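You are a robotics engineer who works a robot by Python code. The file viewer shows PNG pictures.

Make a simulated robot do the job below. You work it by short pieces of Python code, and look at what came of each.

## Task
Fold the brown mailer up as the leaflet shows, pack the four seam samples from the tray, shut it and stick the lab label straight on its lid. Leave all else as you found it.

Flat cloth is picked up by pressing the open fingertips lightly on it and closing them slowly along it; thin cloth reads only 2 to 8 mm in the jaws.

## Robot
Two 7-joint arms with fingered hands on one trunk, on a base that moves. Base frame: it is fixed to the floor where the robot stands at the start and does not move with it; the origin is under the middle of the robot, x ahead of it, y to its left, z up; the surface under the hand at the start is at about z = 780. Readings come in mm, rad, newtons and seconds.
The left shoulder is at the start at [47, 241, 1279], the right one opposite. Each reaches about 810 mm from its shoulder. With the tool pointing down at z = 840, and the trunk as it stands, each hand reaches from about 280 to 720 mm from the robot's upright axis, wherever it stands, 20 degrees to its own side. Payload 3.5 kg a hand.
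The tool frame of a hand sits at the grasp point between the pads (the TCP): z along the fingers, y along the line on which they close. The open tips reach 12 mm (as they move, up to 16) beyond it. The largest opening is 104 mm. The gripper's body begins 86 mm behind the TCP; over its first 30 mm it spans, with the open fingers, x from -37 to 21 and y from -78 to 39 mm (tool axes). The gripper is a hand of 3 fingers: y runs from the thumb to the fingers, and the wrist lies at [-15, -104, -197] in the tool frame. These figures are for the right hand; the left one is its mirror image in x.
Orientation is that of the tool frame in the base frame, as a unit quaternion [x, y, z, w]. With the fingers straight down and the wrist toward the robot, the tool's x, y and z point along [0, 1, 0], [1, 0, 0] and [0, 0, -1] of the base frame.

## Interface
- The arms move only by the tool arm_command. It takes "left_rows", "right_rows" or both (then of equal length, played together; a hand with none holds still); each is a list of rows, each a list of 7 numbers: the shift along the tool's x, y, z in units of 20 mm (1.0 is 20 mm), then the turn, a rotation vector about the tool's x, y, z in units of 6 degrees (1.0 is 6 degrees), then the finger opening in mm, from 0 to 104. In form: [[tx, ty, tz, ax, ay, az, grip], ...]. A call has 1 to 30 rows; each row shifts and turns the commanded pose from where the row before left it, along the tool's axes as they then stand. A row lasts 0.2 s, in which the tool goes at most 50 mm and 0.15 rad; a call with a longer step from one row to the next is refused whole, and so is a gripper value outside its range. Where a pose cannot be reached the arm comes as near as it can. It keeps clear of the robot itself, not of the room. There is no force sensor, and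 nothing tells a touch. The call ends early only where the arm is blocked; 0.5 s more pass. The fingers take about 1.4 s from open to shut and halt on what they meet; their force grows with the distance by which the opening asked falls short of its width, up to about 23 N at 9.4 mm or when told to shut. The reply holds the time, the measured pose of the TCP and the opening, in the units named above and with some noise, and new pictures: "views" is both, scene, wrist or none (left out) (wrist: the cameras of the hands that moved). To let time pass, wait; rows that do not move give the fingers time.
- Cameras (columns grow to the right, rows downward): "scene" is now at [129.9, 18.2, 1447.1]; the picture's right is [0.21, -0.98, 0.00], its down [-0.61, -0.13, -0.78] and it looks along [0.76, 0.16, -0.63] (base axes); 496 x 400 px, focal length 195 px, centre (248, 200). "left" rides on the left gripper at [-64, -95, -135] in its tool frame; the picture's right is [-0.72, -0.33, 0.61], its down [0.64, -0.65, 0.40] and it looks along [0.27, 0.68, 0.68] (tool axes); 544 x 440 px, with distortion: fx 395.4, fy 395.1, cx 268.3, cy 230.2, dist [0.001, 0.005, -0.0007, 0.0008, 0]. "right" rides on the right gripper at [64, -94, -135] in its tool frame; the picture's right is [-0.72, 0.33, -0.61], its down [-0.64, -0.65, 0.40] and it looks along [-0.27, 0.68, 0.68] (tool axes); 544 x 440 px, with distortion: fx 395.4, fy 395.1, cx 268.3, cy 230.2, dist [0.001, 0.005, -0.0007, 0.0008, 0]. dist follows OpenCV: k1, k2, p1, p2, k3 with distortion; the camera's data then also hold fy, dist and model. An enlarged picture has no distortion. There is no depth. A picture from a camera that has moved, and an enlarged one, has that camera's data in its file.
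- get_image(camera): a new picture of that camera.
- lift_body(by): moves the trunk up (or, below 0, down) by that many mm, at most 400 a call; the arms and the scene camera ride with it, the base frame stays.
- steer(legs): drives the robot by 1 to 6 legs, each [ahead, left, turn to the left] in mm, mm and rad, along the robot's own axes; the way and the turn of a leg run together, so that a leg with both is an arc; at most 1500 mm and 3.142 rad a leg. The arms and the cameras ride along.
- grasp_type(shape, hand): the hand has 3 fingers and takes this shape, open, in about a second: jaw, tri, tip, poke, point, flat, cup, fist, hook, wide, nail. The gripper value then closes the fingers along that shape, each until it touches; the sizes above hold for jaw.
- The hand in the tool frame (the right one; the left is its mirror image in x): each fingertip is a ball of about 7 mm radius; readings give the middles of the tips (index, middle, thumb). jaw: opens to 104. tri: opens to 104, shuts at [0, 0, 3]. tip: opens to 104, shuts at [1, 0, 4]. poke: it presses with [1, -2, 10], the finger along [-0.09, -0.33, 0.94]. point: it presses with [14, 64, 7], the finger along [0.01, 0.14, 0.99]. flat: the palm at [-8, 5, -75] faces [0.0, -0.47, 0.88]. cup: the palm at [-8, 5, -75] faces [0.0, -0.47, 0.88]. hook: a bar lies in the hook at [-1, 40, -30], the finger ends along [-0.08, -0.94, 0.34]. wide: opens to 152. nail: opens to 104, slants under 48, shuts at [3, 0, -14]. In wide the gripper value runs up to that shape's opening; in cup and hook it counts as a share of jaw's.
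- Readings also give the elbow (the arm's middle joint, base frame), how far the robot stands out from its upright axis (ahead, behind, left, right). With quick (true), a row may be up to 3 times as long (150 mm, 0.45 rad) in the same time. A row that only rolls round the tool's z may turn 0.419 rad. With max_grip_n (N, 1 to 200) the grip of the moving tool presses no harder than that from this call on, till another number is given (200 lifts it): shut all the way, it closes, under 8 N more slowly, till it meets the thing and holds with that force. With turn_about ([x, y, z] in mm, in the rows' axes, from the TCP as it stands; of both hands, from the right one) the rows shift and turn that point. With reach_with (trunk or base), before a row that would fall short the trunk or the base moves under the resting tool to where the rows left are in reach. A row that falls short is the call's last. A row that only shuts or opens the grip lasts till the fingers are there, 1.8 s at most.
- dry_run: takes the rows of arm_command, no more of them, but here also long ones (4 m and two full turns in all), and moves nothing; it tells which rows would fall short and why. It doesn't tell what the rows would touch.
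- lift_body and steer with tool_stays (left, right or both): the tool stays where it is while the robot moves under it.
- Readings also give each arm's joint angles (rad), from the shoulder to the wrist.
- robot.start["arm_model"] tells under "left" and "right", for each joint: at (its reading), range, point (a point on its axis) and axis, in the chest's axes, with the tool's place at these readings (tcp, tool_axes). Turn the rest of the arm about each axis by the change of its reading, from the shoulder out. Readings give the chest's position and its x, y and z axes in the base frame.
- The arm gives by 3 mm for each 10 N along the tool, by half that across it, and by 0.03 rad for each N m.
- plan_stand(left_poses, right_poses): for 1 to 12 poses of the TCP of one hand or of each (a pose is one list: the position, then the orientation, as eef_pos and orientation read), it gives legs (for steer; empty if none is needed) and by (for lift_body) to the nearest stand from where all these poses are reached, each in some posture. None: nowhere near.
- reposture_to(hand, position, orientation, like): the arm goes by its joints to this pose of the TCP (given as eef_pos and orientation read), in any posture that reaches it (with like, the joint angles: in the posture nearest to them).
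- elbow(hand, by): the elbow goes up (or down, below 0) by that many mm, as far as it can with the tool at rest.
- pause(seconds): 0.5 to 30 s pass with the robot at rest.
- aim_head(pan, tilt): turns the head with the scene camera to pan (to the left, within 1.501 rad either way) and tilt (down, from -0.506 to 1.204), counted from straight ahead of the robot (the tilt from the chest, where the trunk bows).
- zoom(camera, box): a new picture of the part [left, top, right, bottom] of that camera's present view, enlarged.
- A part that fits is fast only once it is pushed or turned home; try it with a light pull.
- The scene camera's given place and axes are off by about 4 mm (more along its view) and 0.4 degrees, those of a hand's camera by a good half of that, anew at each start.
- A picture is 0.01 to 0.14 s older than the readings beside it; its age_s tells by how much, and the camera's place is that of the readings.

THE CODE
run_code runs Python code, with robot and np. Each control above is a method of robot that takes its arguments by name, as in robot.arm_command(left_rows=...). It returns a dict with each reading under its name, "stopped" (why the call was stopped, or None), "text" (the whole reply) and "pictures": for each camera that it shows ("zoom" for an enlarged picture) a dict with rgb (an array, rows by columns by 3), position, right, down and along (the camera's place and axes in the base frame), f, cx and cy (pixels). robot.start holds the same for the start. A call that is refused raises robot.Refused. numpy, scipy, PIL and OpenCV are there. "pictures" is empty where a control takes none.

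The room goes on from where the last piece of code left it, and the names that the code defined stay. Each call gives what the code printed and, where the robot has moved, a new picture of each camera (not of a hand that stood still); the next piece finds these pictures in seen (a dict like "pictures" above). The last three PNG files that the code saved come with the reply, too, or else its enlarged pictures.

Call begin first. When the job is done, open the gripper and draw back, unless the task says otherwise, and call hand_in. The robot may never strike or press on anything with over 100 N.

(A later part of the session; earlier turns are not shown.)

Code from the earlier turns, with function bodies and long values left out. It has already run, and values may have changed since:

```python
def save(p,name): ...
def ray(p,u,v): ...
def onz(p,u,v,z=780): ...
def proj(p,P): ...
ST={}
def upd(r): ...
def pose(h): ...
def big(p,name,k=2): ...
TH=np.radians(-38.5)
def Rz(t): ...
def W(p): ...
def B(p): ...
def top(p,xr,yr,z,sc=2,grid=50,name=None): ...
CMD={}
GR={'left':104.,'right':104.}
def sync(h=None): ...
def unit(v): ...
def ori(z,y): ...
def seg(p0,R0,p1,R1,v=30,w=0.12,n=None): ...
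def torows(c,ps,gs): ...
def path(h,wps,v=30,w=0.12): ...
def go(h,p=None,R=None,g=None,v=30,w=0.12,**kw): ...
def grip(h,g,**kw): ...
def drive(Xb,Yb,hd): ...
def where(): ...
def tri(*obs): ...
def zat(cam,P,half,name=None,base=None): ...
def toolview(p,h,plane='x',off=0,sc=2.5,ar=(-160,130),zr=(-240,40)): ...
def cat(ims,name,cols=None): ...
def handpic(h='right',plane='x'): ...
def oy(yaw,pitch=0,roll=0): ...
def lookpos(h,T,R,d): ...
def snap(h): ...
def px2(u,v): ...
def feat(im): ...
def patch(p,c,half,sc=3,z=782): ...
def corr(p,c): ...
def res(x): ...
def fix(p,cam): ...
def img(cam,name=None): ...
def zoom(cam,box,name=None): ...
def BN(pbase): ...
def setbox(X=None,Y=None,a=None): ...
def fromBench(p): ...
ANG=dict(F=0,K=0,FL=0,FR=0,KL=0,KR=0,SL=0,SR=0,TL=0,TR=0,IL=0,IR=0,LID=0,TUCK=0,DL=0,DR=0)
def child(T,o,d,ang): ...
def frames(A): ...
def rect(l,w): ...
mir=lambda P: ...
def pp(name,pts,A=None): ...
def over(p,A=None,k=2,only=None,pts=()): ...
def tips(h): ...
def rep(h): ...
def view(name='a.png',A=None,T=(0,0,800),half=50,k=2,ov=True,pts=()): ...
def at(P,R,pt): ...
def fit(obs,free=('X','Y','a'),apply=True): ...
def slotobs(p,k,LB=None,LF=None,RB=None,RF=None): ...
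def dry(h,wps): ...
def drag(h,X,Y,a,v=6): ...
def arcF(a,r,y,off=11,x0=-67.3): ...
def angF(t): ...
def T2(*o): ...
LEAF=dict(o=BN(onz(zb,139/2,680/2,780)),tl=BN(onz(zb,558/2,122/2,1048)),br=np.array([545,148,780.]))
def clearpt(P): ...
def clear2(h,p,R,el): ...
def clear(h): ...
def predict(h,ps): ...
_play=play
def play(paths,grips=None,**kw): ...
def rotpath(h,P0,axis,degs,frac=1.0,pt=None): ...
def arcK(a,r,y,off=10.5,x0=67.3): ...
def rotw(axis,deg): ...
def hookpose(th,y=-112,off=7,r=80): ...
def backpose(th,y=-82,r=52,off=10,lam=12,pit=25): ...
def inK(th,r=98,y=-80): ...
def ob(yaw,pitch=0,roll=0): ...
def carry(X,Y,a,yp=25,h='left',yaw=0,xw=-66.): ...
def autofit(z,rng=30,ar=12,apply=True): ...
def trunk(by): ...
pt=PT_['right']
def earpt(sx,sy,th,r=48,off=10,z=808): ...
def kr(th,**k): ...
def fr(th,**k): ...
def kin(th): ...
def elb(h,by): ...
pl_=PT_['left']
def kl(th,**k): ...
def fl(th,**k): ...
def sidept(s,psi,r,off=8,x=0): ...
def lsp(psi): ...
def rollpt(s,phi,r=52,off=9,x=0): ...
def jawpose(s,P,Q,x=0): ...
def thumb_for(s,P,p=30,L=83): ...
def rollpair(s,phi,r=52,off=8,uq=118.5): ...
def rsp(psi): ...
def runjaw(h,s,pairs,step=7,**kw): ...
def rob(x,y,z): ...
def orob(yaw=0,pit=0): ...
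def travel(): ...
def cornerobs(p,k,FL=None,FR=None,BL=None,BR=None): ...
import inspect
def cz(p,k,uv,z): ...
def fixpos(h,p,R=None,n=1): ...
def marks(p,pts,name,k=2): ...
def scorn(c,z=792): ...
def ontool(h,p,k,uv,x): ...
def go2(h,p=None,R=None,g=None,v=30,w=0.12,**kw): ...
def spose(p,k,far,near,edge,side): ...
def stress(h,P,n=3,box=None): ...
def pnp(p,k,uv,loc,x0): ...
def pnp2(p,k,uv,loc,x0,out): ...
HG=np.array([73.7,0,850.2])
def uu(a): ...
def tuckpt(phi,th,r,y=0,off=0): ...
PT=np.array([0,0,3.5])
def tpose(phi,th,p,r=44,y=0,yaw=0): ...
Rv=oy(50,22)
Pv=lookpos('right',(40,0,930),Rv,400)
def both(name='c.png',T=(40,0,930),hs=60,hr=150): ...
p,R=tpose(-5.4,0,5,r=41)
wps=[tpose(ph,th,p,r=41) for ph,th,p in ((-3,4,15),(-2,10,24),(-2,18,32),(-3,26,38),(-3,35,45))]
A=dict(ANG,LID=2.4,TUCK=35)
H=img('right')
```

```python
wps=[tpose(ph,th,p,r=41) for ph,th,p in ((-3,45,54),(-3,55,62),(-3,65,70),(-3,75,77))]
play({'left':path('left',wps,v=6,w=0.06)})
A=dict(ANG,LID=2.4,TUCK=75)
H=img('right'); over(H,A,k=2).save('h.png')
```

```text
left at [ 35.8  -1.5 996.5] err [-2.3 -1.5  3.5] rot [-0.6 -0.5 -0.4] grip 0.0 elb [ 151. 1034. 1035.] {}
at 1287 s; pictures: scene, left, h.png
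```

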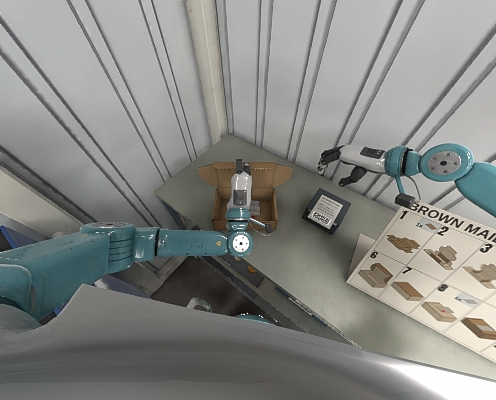

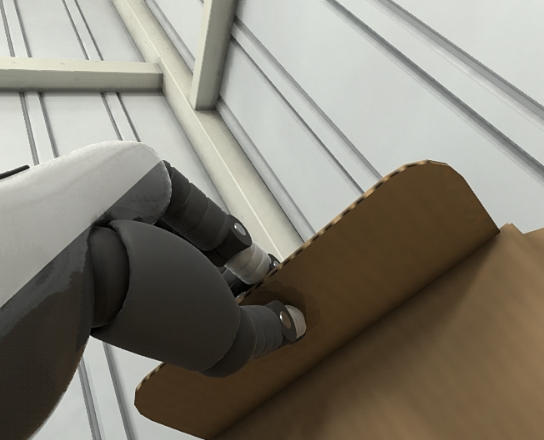

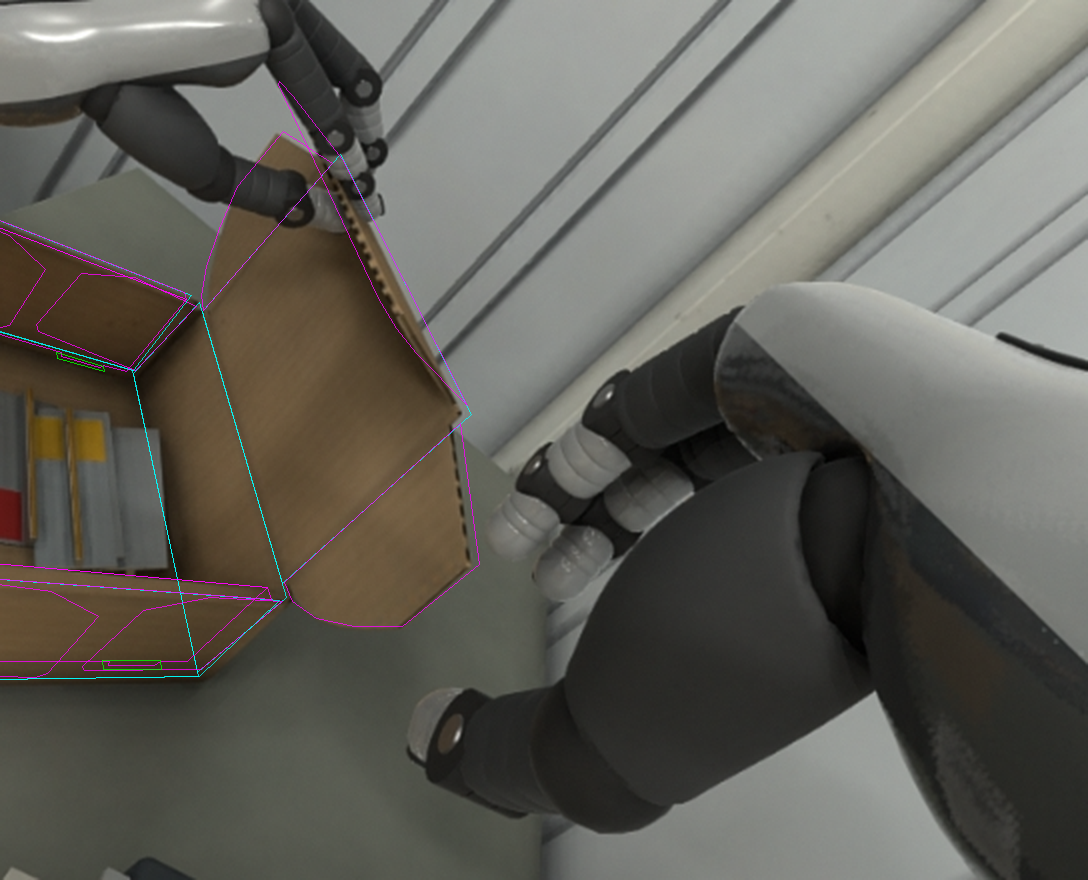

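```python
wps=[tpose(ph,th,p,r=41) for ph,th,p in ((-3,85,84),(-3,96,89),(-3,108,92))]
play({'left':path('left',wps,v=6,w=0.06)})
A=dict(ANG,LID=5,TUCK=100)
H=img('right'); over(H,A,k=2).save('h.png')
```

```text
left at [ 35.7  -2.9 974. ] err [-1.7 -2.9  5.2] rot [-0.8 -0.5 -0.5] grip 0.0 elb [ 171.  994. 1024.] {'bench': 25}
at 1289 s; pictures: scene, left, h.png
```

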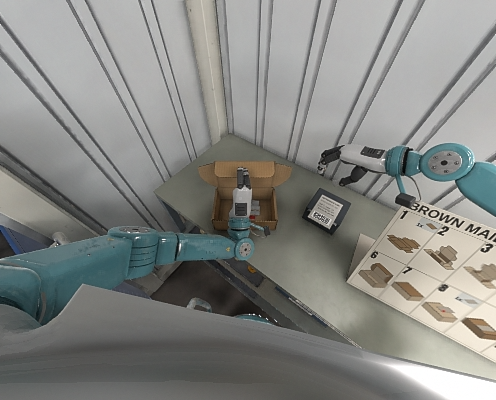

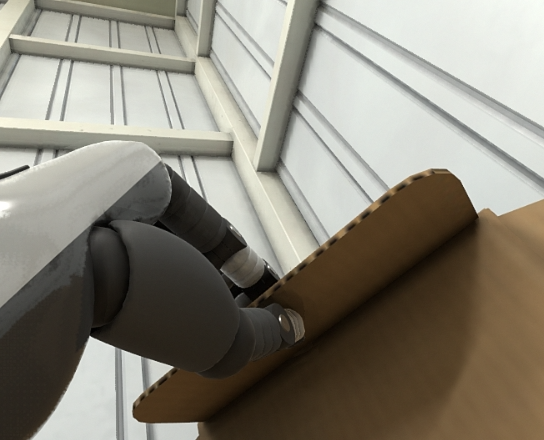

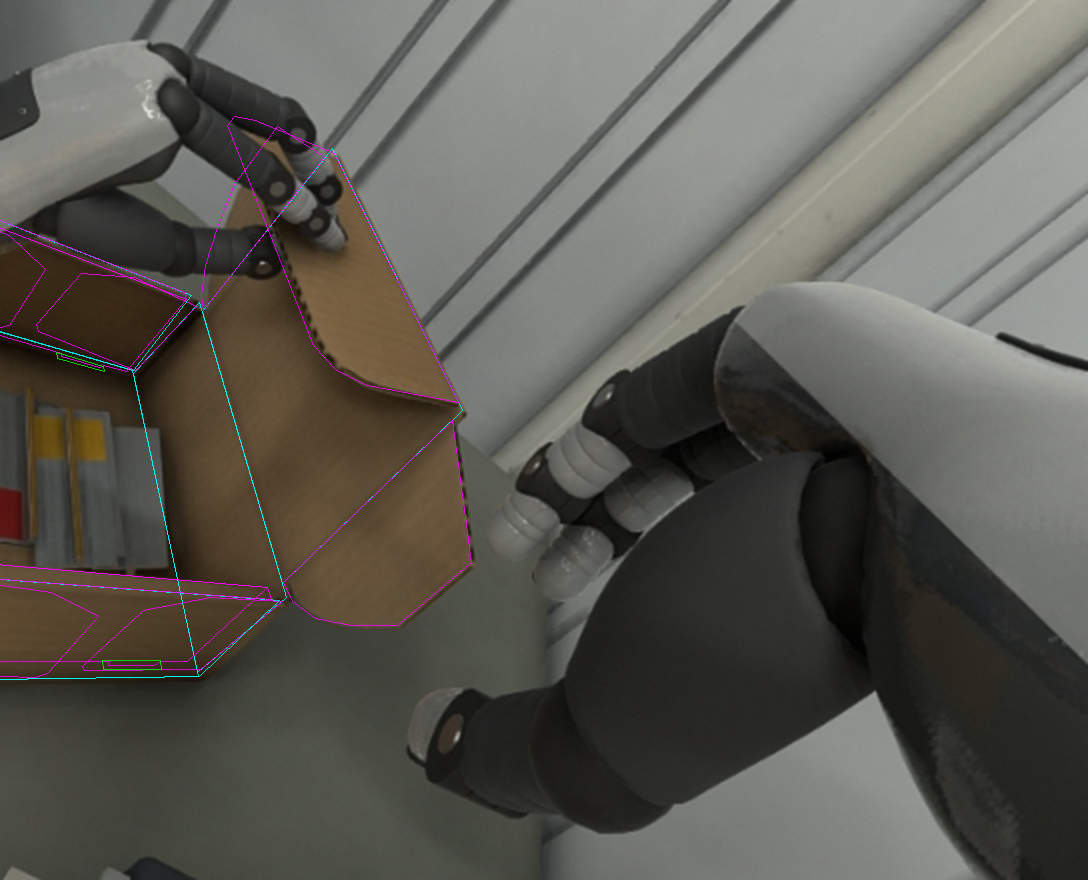

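```python
wps=[tpose(ph,th,p,r=41) for ph,th,p in ((-3,96,86),(-3,85,79),(-3,75,72))]
play({'left':path('left',wps,v=8,w=0.08)})
_play({'left':[CMD['left']]},{'left':40},max_grip_n=200)
p,R=tpose(-3,72,68,r=95); go('left',p,R,v=10)
play({'left':path('left',[((-40,120,1030),oy(-10,30))],v=25)})
A=dict(ANG,LID=0,TUCK=66)
H=img('right'); over(H,A,k=2).save('h.png')
Z=view('a.png',A,T=(20,0,870),half=75)
```

```text
left at [ 37.5   0.1 994. ] err [-0.7  0.1  0.7] rot [-0.2  0.  -0.6] grip 0.0 elb [ 145. 1037. 1033.] {}
left at [ 36.3  -0.7 993.3] err [-1.9 -0.7  0. ] rot [-0.1  0.  -0.5] grip 40.0 elb [ 145. 1037. 1033.] {}
left at [ -13.1    1.4 1014.8] err [-1.6  1.4 -0.1] rot [ 0.1 -0.1 -0.5] grip 39.3 elb [ 130. 1043. 1032.] {}
Traceback (most recent call last):
  File "code194", line 5, in <module>
    play({'left':path('left',[((-40,120,1030),oy(-10,30))],v=25)})
    ~~~~^^^^^^^^^^^^^^^^^^^^^^^^^^^^^^^^^^^^^^^^^^^^^^^^^^^^^^^^^^
  File "code57", line 34, in play
    return _play(paths,grips,**kw)
  File "code26", line 14, in play
    if 'fall short' in t: raise RuntimeError('DRY: '+t[:600])
                          ^^^^^^^^^^^^^^^^^^^^^^^^^^^^^^^^^^^
RuntimeError: DRY: left hand would fall short: row 6 (row 6: joint 4 at its end (1 is at the shoulder); short by 11.0 mm and 0.052 rad; the last pose is in reach with the trunk moved by 50.0 mm; with reach_with the robot looks for a place from which the rows are in reach)
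left fingertips at the last pose, as now bent (base frame): [[966.0, 547.0, 1040.0], [969.0, 564.0, 1040.0], [920.0, 562.0, 1013.0]]
at 1294 s; pictures: scene, left
```

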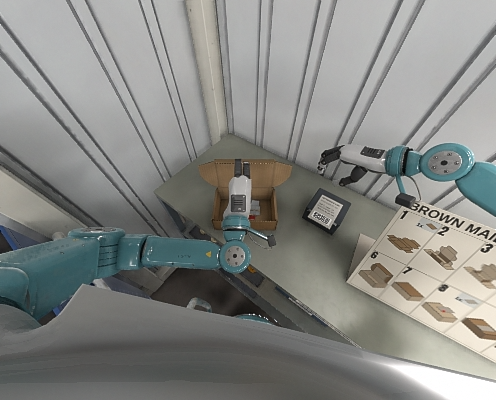

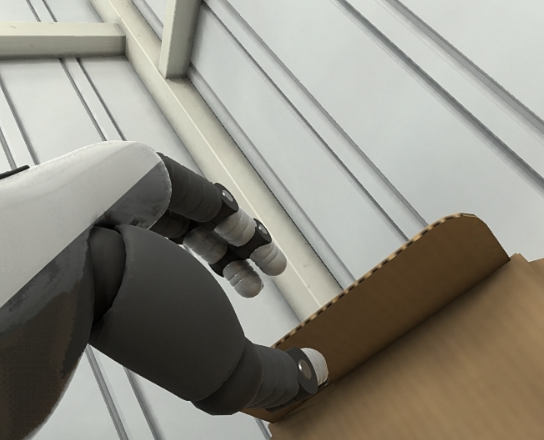

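```python
play({'left':path('left',[((-15,10,1045),oy(0,40)),((-10,60,1060),oy(-10,10))],v=20)}); elb('left',50)
play({'left':path('left',[((0,220,1040),oy(-30,0))],v=25)})
A=dict(ANG,LID=0,TUCK=66)
H=img('right'); over(H,A,k=2).save('h.png')
Z=view('a.png',A,T=(20,0,870),half=75)
```

```text
left at [ -11.5   59.9 1059.8] err [-1.5 -0.1 -0.2] rot [-0.1 -0.5  0. ] grip 39.5 elb [ 138. 1105. 1089.] {}
left at [ -11.2   60.1 1059.6] err [-1.2  0.1 -0.4] rot [-0.3 -0.4 -0.1] grip 39.5 elb [ 138. 1137. 1144.] {}
left at [  -1.3  219.4 1037. ] err [-1.3 -0.6 -3. ] rot [-0.2 -0.5 -0.1] grip 39.4 elb [ -21. 1175. 1226.] {}
at 1299 s; pictures: scene, left, h.png, a.png
```

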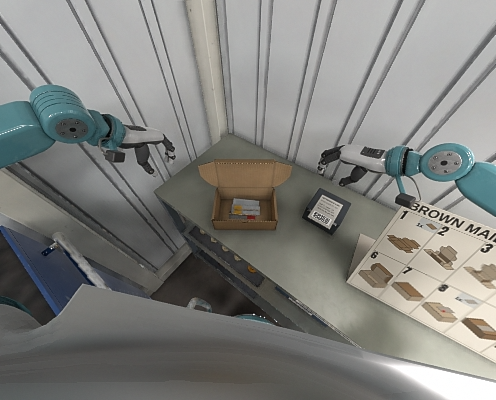

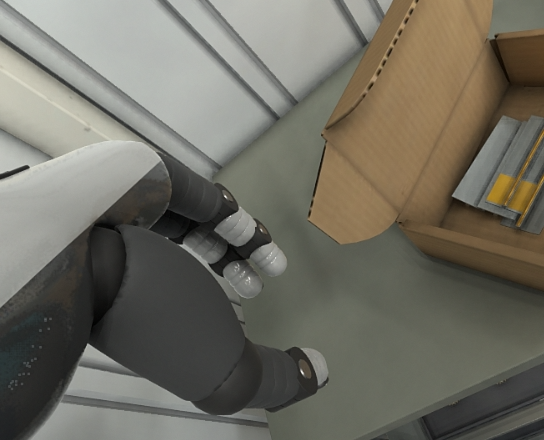

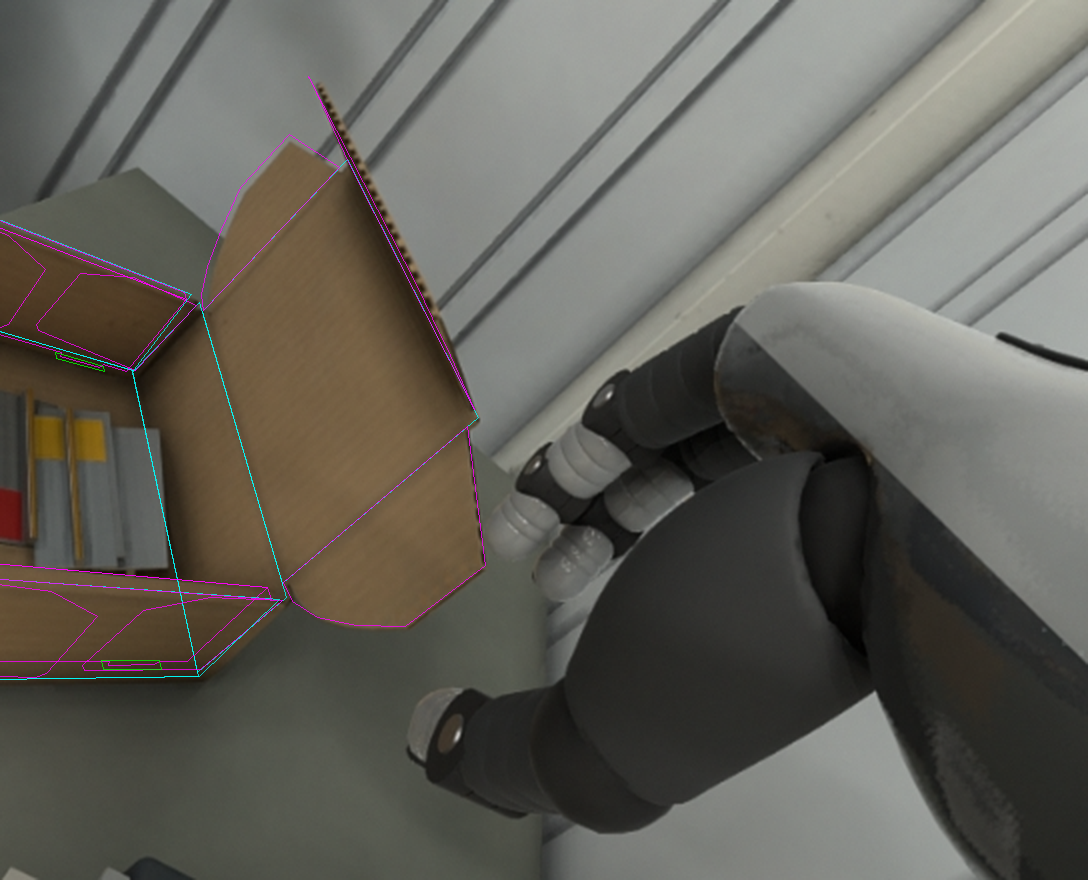

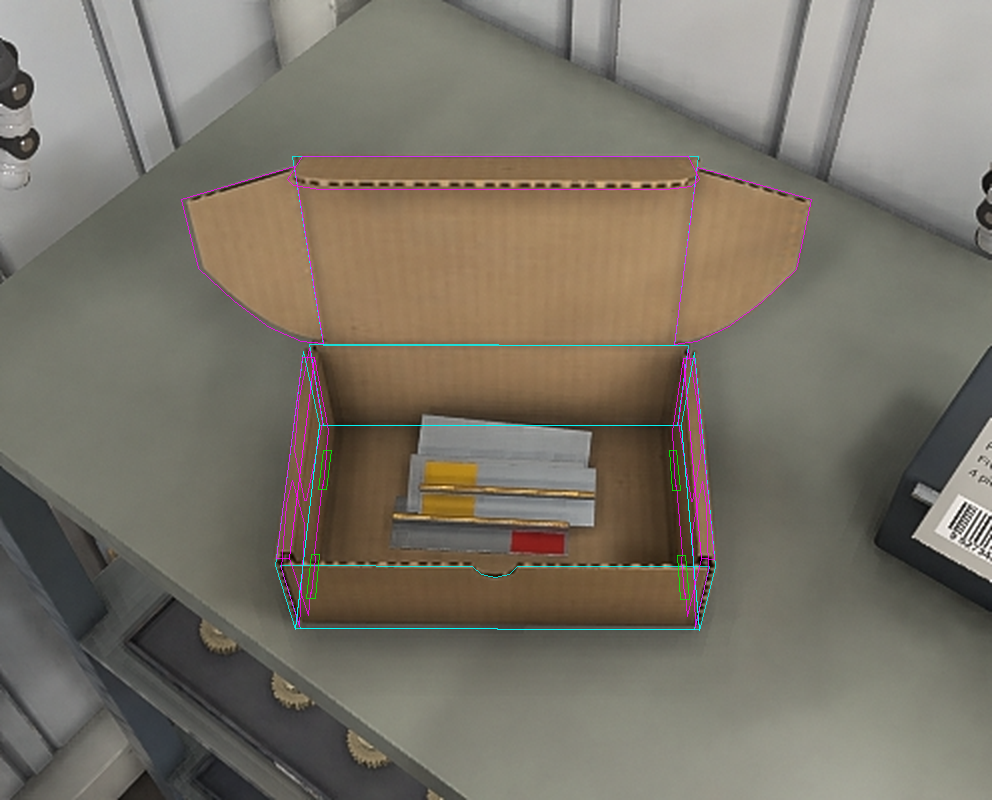

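```python
ANG['TUCK']=63
go('right',(-70,-200,1020),oy(40,10),v=25)
for h in ('left','right'):
    upd(robot.grasp_type(shape='point',hand=h)); GR[h]=104
sync(); print(np.array(ST['left_fingertips']),np.array(ST['right_fingertips']),ST['left_grip_width'])
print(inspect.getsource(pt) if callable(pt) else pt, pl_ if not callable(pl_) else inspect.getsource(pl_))
IP={'left':np.array(ST['left_fingertips'][0],float),'right':np.array(ST['right_fingertips'][0],float)}
def dustpt(h,phi,th,d,s,off=8.5):
    A=dict(ANG); A['LID']=phi+90-A['K']; n='DL' if h=='left' else 'DR'; A[n]=th
    return pp(n,[(d,-s if h=='left' else s,-off)],A)[0]
def fp(h,P,R): return (at(P,R,IP[h]),R)
print(dustpt('left',-5.4,0,48,70),dustpt('left',-5.4,100,48,70),dustpt('right',50,97,38,88))
for h,R in (('left',oy(-55,10)),('right',oy(45,10))):
    wps=[fp(h,dustpt(h,-5.4,0,48,70,20)+(0,0,90),R)]+[fp(h,dustpt(h,-5.4,th,48,70),R) for th in range(0,101,20)]
    print(h); dry(h,wps); print({k:int(v) for k,v in predict(h,path(h,wps)).items()})
```

```text
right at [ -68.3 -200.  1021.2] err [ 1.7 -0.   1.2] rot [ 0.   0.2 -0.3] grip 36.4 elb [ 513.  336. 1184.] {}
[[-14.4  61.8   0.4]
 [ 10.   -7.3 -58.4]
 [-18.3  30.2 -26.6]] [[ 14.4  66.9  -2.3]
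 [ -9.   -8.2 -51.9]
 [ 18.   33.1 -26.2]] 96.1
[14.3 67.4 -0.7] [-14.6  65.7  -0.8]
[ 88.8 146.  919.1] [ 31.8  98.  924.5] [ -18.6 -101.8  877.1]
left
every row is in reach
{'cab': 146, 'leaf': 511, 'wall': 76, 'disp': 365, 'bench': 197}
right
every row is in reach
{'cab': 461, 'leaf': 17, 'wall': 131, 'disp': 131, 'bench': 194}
at 1304 s; pictures: scene, right, left
```

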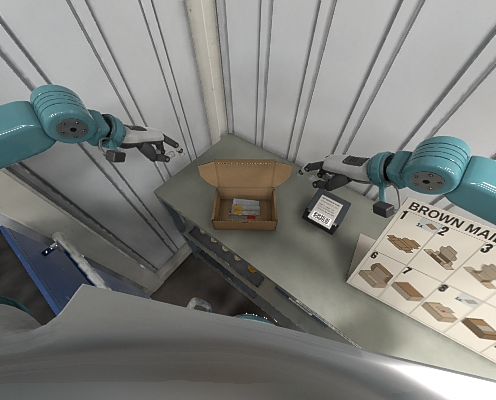

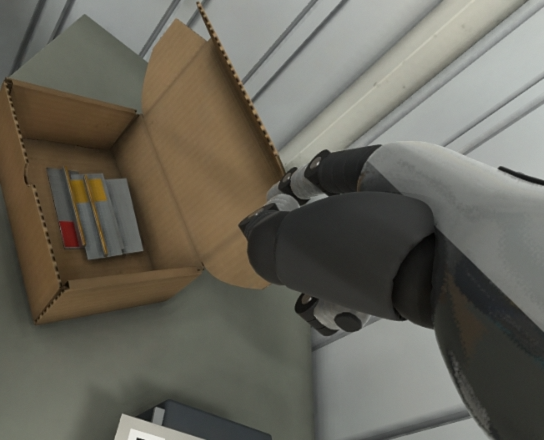

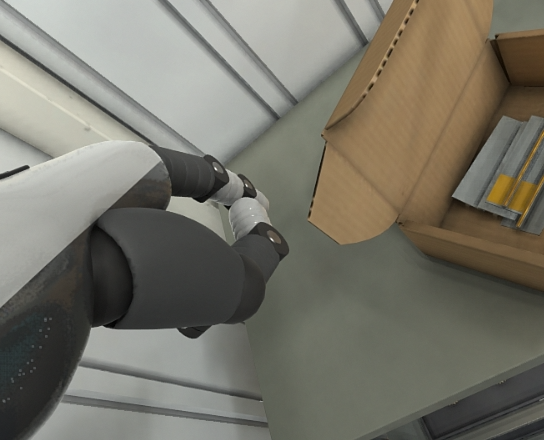

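```python
upd(robot.pause(seconds=1)); elb('right',60)
IP={'left':np.array(ST['left_fingertips'][0],float),'right':np.array(ST['right_fingertips'][0],float)}; print(IP)
h='right'
for R,n in ((oy(45,5),'45,5'),(oy(30,5),'30,5'),(oy(30,10,10),'30,10,10'),(oy(20,5,15),'20,5,15'),(oy(45,15),'45,15')):
    w1=[fp(h,dustpt(h,-5.4,0,48,70,20)+(0,0,90),R)]+[fp(h,dustpt(h,-5.4,th,48,70),R) for th in range(0,101,20)]
    w2=[fp(h,dustpt(h,ph,98,38,88),R) for ph in range(-5,56,15)]
    print(n); dry(h,w1+w2); print({k:int(v) for k,v in predict(h,path(h,w1)).items()},{k:int(v) for k,v in predict(h,path(h,w2)).items()})
print(LEAF)
```

```text
right at [ -68.3 -199.7 1020.9] err [ 0.1 -0.1 -0.2] rot [-0.  -0.   0.3] grip 0.0 elb [ 530.  339. 1244.] {}
{'left': array([-14.4,  61.8,   0.4]), 'right': array([14.1, 62.7,  0.3])}
45,5
every row is in reach
{'cab': 460, 'leaf': 47, 'wall': 129, 'disp': 141, 'bench': 201} {'cab': 432, 'leaf': 49, 'wall': 201, 'disp': 103, 'bench': 151}
30,5
every row is in reach
{'cab': 415, 'leaf': 57, 'wall': 168, 'disp': 141, 'bench': 201} {'cab': 387, 'leaf': 79, 'wall': 241, 'disp': 109, 'bench': 151}
30,10,10
every row is in reach
{'cab': 433, 'leaf': 27, 'wall': 157, 'disp': 130, 'bench': 193} {'cab': 406, 'leaf': 55, 'wall': 229, 'disp': 95, 'bench': 143}
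20,5,15
every row is in reach
{'cab': 422, 'leaf': 40, 'wall': 157, 'disp': 132, 'bench': 195} {'cab': 391, 'leaf': 67, 'wall': 230, 'disp': 96, 'bench': 144}
45,15
every row is in reach
{'cab': 460, 'leaf': 12, 'wall': 133, 'disp': 128, 'bench': 192} {'cab': 438, 'leaf': 32, 'wall': 205, 'disp': 93, 'bench': 142}
{'o': array([491. , 560.8, 780. ]), 'tl': array([ 631.4,  580.4, 1048. ]), 'br': array([545., 148., 780.])}
at 1306 s; pictures: scene
```

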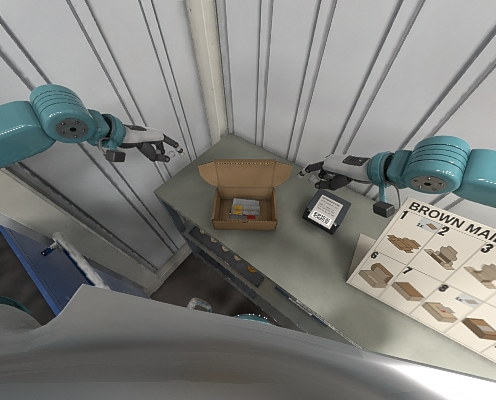

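```python
RR=oy(30,5); RL=oy(-55,10)
play({'right':path('right',[fp('right',(-30,-104.7,920),RR),fp('right',(-30,-104.7,872),RR)],v=18),
      'left':path('left',[fp('left',dustpt('left',-5.4,0,48,70,22)+(0,0,100),RL),fp('left',dustpt('left',-5.4,0,48,70,20),RL)],v=18)})
sync()
for z in (863,860,857): go('right',*fp('right',(-30,-104.7,z),RR),v=3,quiet=True); print(z,tips('right')[0])
print(tips('left'))
Z=view('a.png',T=(20,0,870),half=75)
```

```text
right at [ -79.  -147.5  863.6] err [-2.   0.7 -3.2] rot [ 0.3 -0.1  0. ] grip 0.0 elb [ 518.  405. 1139.] {}
left at [ 76.1 204.1 908.1] err [-1.  -0.   0.4] rot [-0.1 -0.2  0. ] grip 96.1 elb [  42. 1156. 1142.] {}
863 [ -29.2 -104.8  865.1]
860 [ -29.6 -103.7  860.5]
857 [ -30.3 -105.   858.3]
[[ 99.3 146.2 918.5]
 [ 74.4 224.4 964.2]
 [ 75.6 173.4 939.5]]
at 1310 s; pictures: scene, right, left, a.png
```

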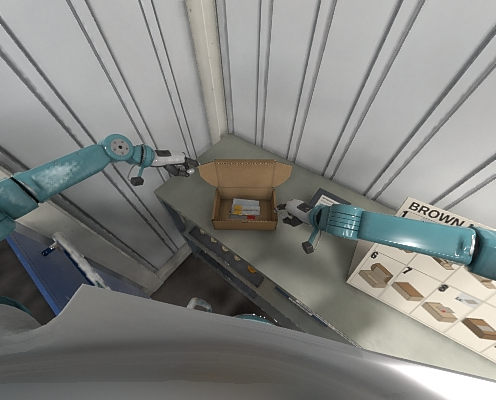

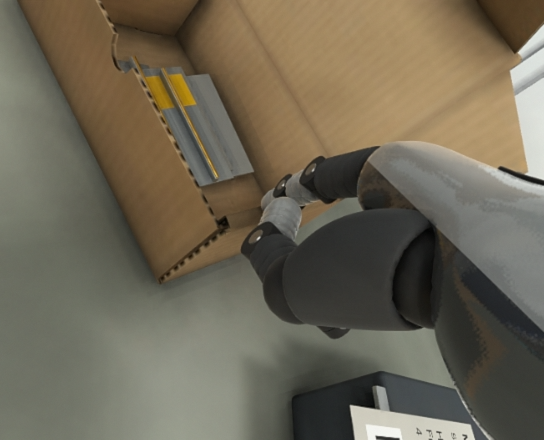

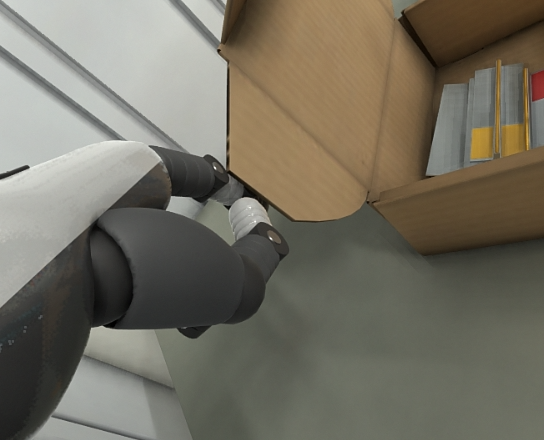

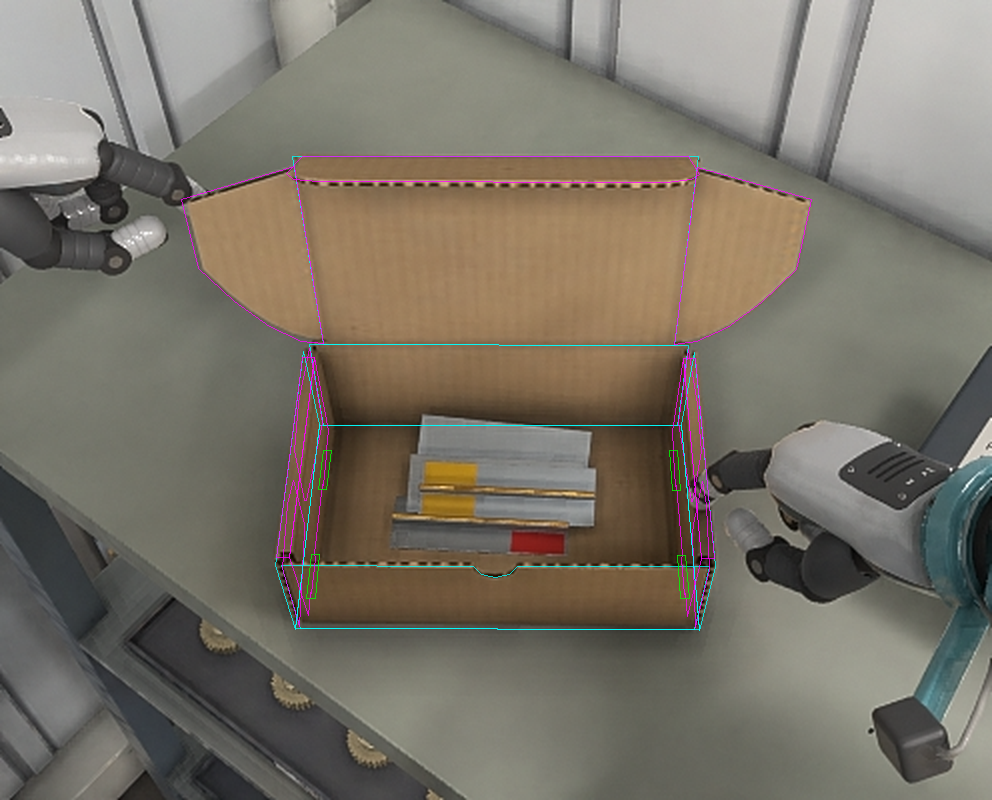

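```python
go('right',*fp('right',(-30,-104.7,854.5),RR),v=3,quiet=True); print(tips('right')[0])
wps=[fp('left',dustpt('left',-5.4,th,47,70),RL) for th in range(0,51,10)]
play({'left':path('left',wps,v=6)}); print(tips('left')[0])
Z=view('a.png',dict(ANG,DL=50),T=(20,0,870),half=75)
H=img('left'); over(H,dict(ANG,DL=50),k=2).save('h.png')
```

```text
[ -29.6 -105.7  857.5]
left at [ 29.9 193.4 912.3] err [ 3.1  0.5 -0.1] rot [0.3 0.1 0. ] grip 96.1 elb [   6. 1161. 1160.] {}
[ 53.  135.2 922.3]
at 1314 s; pictures: scene, left, a.png, h.png
```

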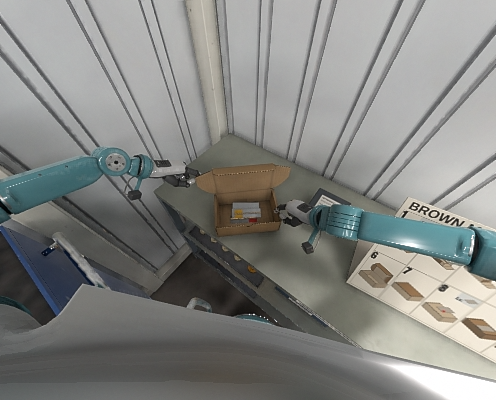

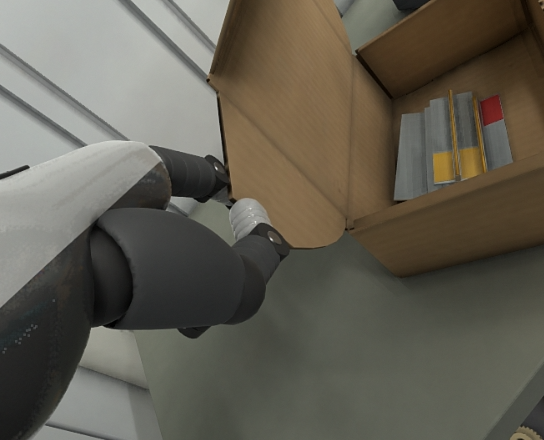

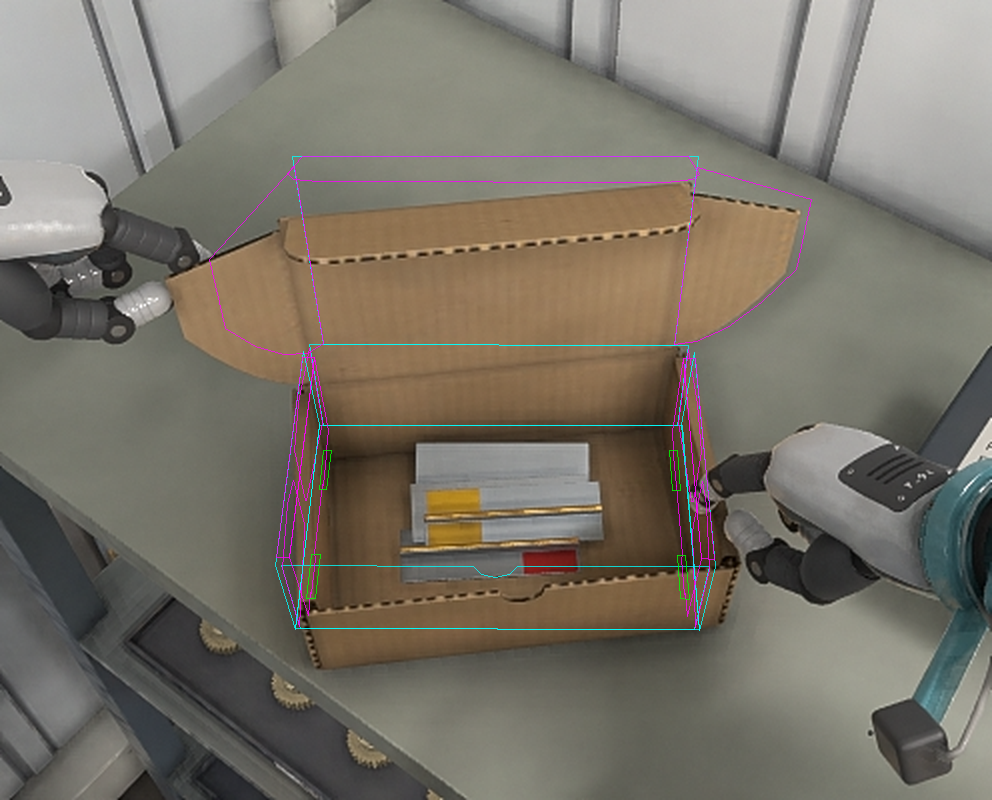

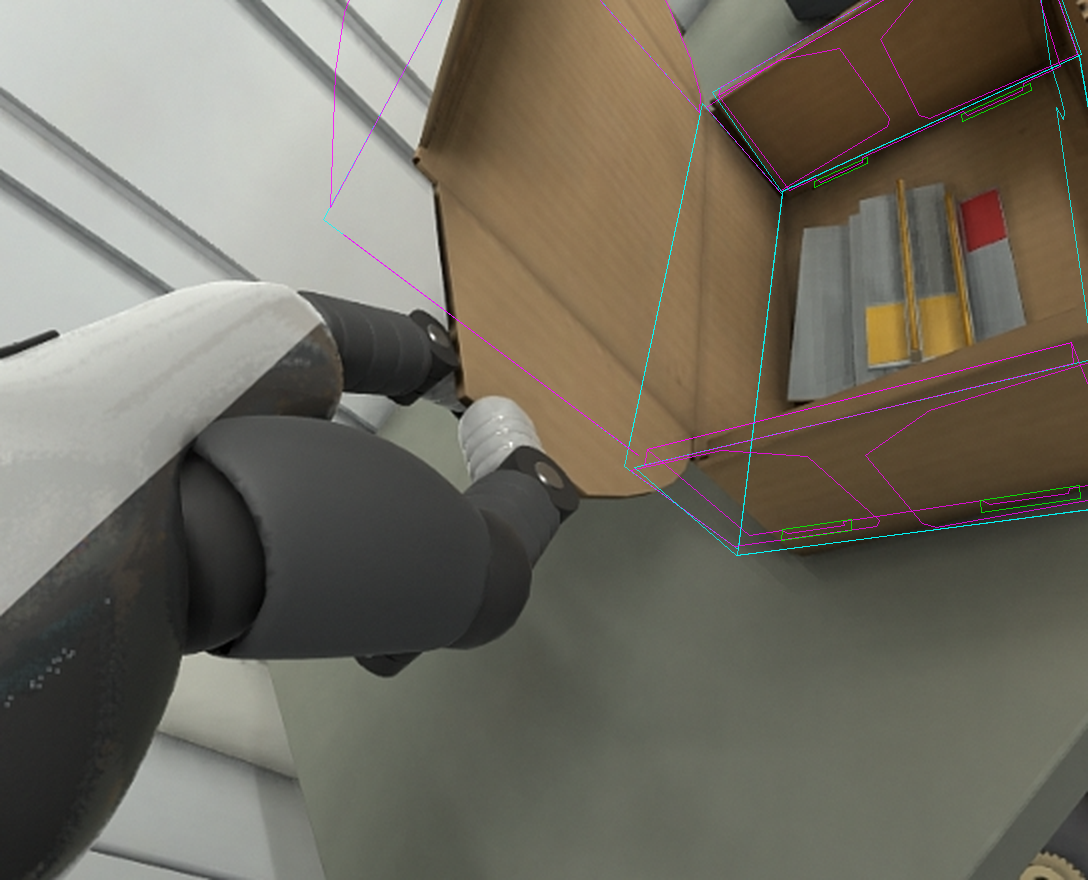

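```python
go('left',*fp('left',(72,150,925),RL),v=8)
play({'left':path('left',[fp('left',(70,200,935),RL),fp('left',(-20,200,935),RL),fp('left',(-118,110,900),oy(-35,10))],v=22)})
Z=view('a.png',T=(0,0,840),half=55,ov=False)
```

```text
left at [ 51.6 208.2 915.2] err [2.7 0.  0.5] rot [ 0.3 -0.1  0.1] grip 0.0 elb [  14. 1161. 1158.] {}
left at [-156.9  156.9  889.6] err [ 2.8  0.1 -0.1] rot [0.  0.1 0.2] grip 0.0 elb [ -82. 1141. 1164.] {}
at 1319 s; pictures: scene, left, a.png
```

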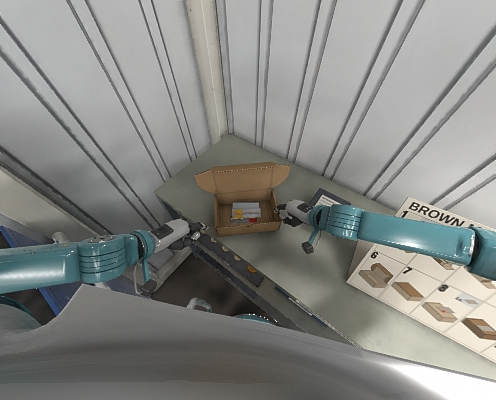

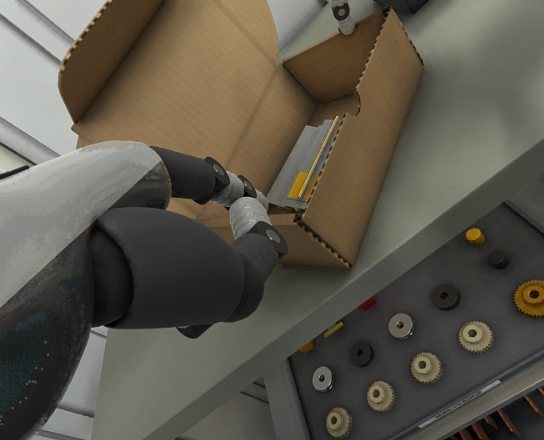

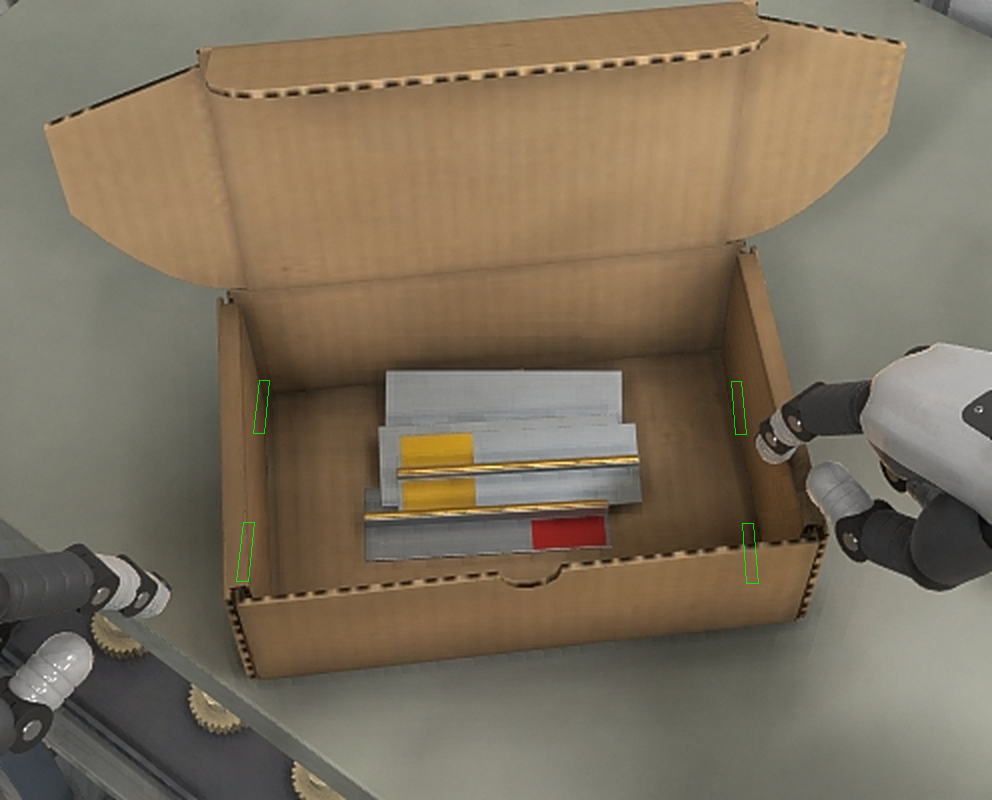

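```python
Rq=oy(-25,10)
play({'left':path('left',[fp('left',(-115,88,828),Rq)],v=15)})
play({'left':path('left',[fp('left',(-68,88,828),Rq)],v=5)})
play({'left':path('left',[fp('left',(-100,88,835),Rq),fp('left',(-110,140,920),Rq)],v=15),'right':path('right',[fp('right',(-30,-104.7,900),RR),fp('right',(-40,-140,930),RR)],v=12)})
Z=view('a.png',T=(0,0,850),half=62,ov=False)
```

```text
STOPPED: stopped in row 6 (left hand): the arm was blocked; the commanded pose is now the measured one
left at [-160.6  134.9  822.4] err [0. 0. 0.] rot [0. 0. 0.] grip 0.0 elb [ -74. 1096. 1087.] {'cab': -6}
Traceback (most recent call last):
  File "code201", line 2, in <module>
    play({'left':path('left',[fp('left',(-115,88,828),Rq)],v=15)})
    ~~~~^^^^^^^^^^^^^^^^^^^^^^^^^^^^^^^^^^^^^^^^^^^^^^^^^^^^^^^^^^
  File "code57", line 34, in play
    return _play(paths,grips,**kw)
  File "code26", line 21, in play
    raise RuntimeError('stopped')
RuntimeError: stopped
at 1322 s; pictures: scene, left
```

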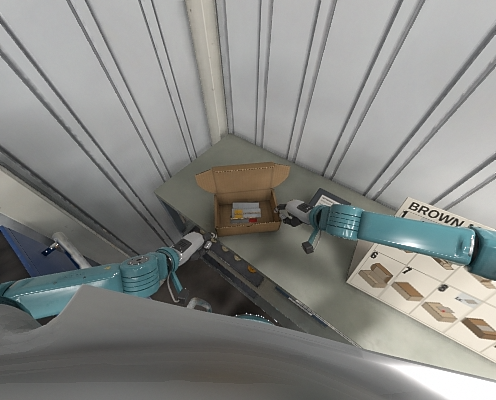

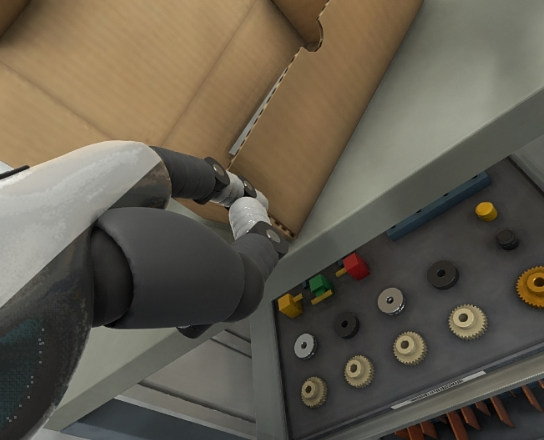

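```python
print(ST['text'][:600])
_play({'left':path('left',[((-150,140,880),None)],v=12)})
elb('left',40)
upd(robot.aim_head(pan=1.2,tilt=0.8)); S=img('scene'); big(S,'s.png',2)
```

```text
time: 1321.5
left_eef_pos: [822.9, 576.3, 822.4]
left_orientation: [0.852, 0.516, 0.05, 0.069]
left_grip_width: 0.0
left_shape: point
left_fingertips: [[-12.7, 62.9, 0.1], [10.0, -7.3, -58.4], [-18.3, 31.2, -26.7]]
left_joint angles: [-0.031, 0.998, -0.915, 2.251, -0.323, -0.89, 1.183]
left_elbow: [624.4, 903.8, 1087.2]
right_eef_pos: [899.5, 289.9, 852.2]
right_orientation: [0.511, 0.859, 0.036, 0.023]
right_grip_width: 0.0
right_shape: point
right_fingertips: [[13.6, 63.9, -0.3], [-9.1, -7.0, -57.0], [18.3, 31.2, -26.2]]
right_joint angles: [1.114, 0.625, -1.695, 1.82, 0.426, -0.733, 0.925]

left at [-148.   139.3  880.2] err [ 2.  -0.7  0.2] rot [ 0.  -0.   0.2] grip 0.0 elb [ -66. 1119. 1116.] {'cab': 27}
left at [-148.1  138.9  880.1] err [ 1.9 -1.1  0.1] rot [-0.  0.  0.] grip 0.0 elb [ -20. 1156. 1154.] {}
at 1326 s; pictures: scene, left, s.png
```

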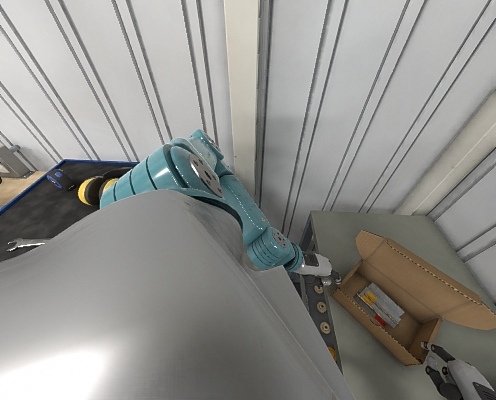

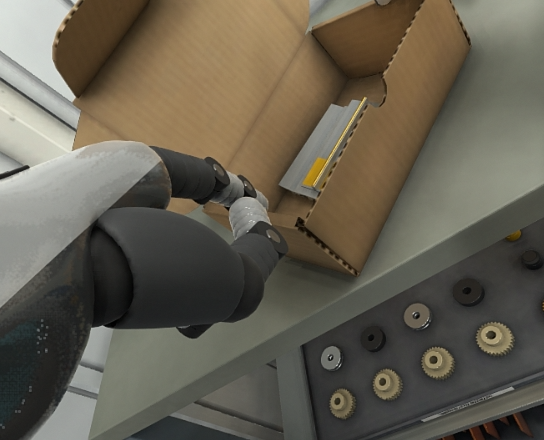

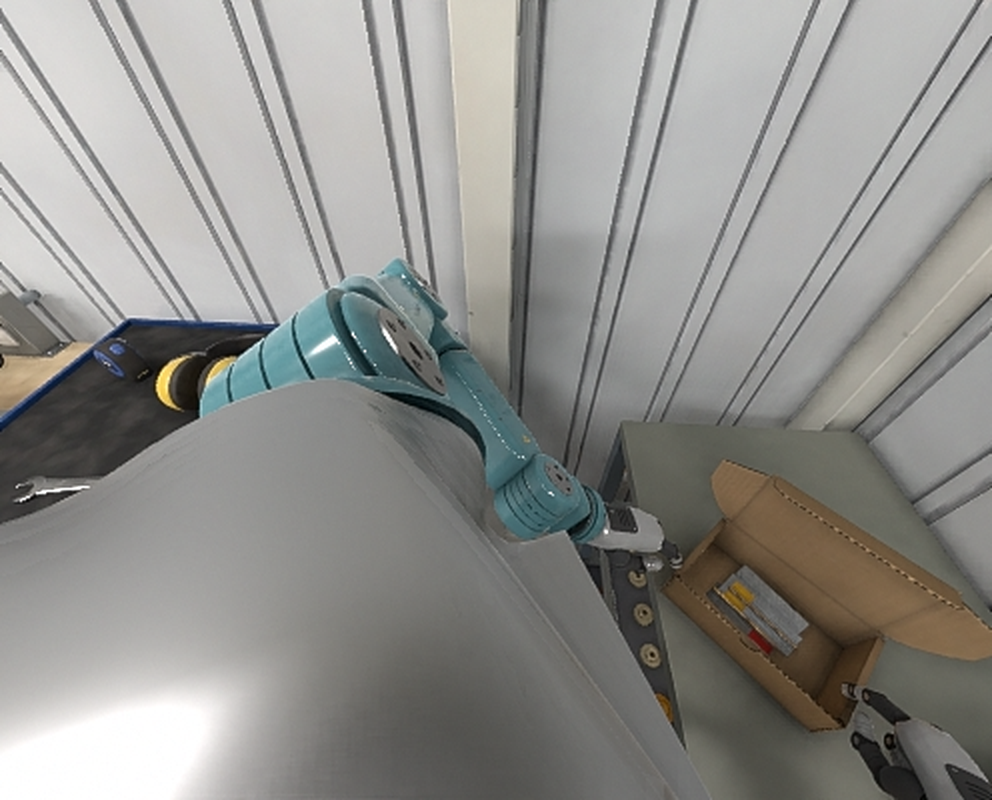

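```python
play({'left':path('left',[((-110,160,960),None),((-10,230,1040),oy(-40,5))],v=20)}); elb('left',40)
upd(robot.aim_head(pan=1.5,tilt=0.75)); S=img('scene'); big(S,'s.png',2)
Pc=Rz(TH)@np.array([-200,1100,965.])
for n,v in list(globals().items()):
    if isinstance(v,dict) and 'rgb' in v and 'along' in v:
        q=Pc-np.array(v['position']); 
        if q@np.array(v['along'])>50:
            u=proj(v,Pc); Hh_,Ww=v['rgb'].shape[:2]
            if 0<u[0]<Ww and 0<u[1]<Hh_: print(n,u,BN(v['position']).round())
p0=robot.start['pictures']['scene']; print(proj(p0,Pc)); big(p0,'p0.png',2)
```

```text
Traceback (most recent call last):
  File "code203", line 1, in <module>
    play({'left':path('left',[((-110,160,960),None),((-10,230,1040),oy(-40,5))],v=20)}); elb('left',40)
    ~~~~^^^^^^^^^^^^^^^^^^^^^^^^^^^^^^^^^^^^^^^^^^^^^^^^^^^^^^^^^^^^^^^^^^^^^^^^^^^^^^^
  File "code57", line 34, in play
    return _play(paths,grips,**kw)
  File "code26", line 14, in play
    if 'fall short' in t: raise RuntimeError('DRY: '+t[:600])
                          ^^^^^^^^^^^^^^^^^^^^^^^^^^^^^^^^^^^
RuntimeError: DRY: left hand would fall short: row 4, 5 (row 4: joint 4 at its end (1 is at the shoulder); short by 17.0 mm and 0.0 rad; another posture of the arm reaches the last pose; with reach_with the robot looks for a place from which the rows are in reach)
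left fingertips at the last pose, as now bent (base frame): [[1015.0, 616.0, 1045.0], [974.0, 683.0, 1097.0], [986.0, 635.0, 1070.0]]
at 1326 s; pictures: scene
```

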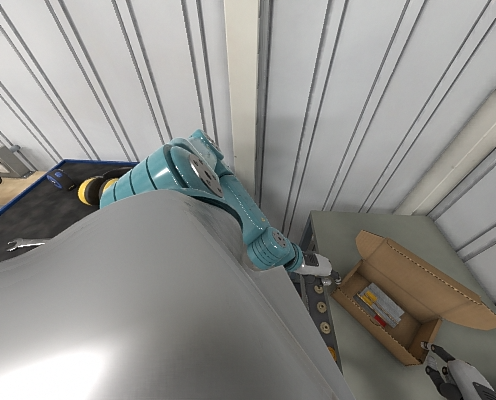

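```python
play({'left':path('left',[((-100,180,895),oy(-30,3)),((-20,250,930),oy(-40,0)),((10,260,1020),oy(-40,0))],v=20)}); elb('left',40)
upd(robot.aim_head(pan=1.5,tilt=0.75)); S=img('scene'); big(S,'s.png',2)
Pc=Rz(TH)@np.array([-200,1100,965.])
for n,v in list(globals().items()):
    if isinstance(v,dict) and 'rgb' in v and 'along' in v:
        q=Pc-np.array(v['position']); 
        if q@np.array(v['along'])>50:
            u=proj(v,Pc); Hh_,Ww=v['rgb'].shape[:2]
            if 0<u[0]<Ww and 0<u[1]<Hh_: print(n,u,BN(v['position']).round())
p0=robot.start['pictures']['scene']; print(proj(p0,Pc)); big(p0,'p0.png',2)
```

```text
left at [  10.4  261.7 1019.9] err [ 0.4  1.7 -0.1] rot [ 0.1  0.3 -0. ] grip 0.0 elb [ -35. 1177. 1249.] {}
left at [   8.9  260.2 1021.4] err [-1.1  0.2  1.4] rot [ 0.2  0.2 -0. ] grip 0.0 elb [ -28. 1177. 1287.] {}
s [ 27.3 201.3] [  90.   95. 1447.]
p1 [169.4 119.4] [  47.  106. 1433.]
p2 [145.2 223.9] [  99.  575. 1567.]
p3 [ 17.7 357.1] [ 174.  705. 1555.]
pic [ 17.7 357.1] [ 174.  705. 1555.]
S [202.5 211.7] [ 106.  741. 1435.]
[ 27.3 201.3]
at 1333 s; pictures: scene, left, s.png, p0.png
```

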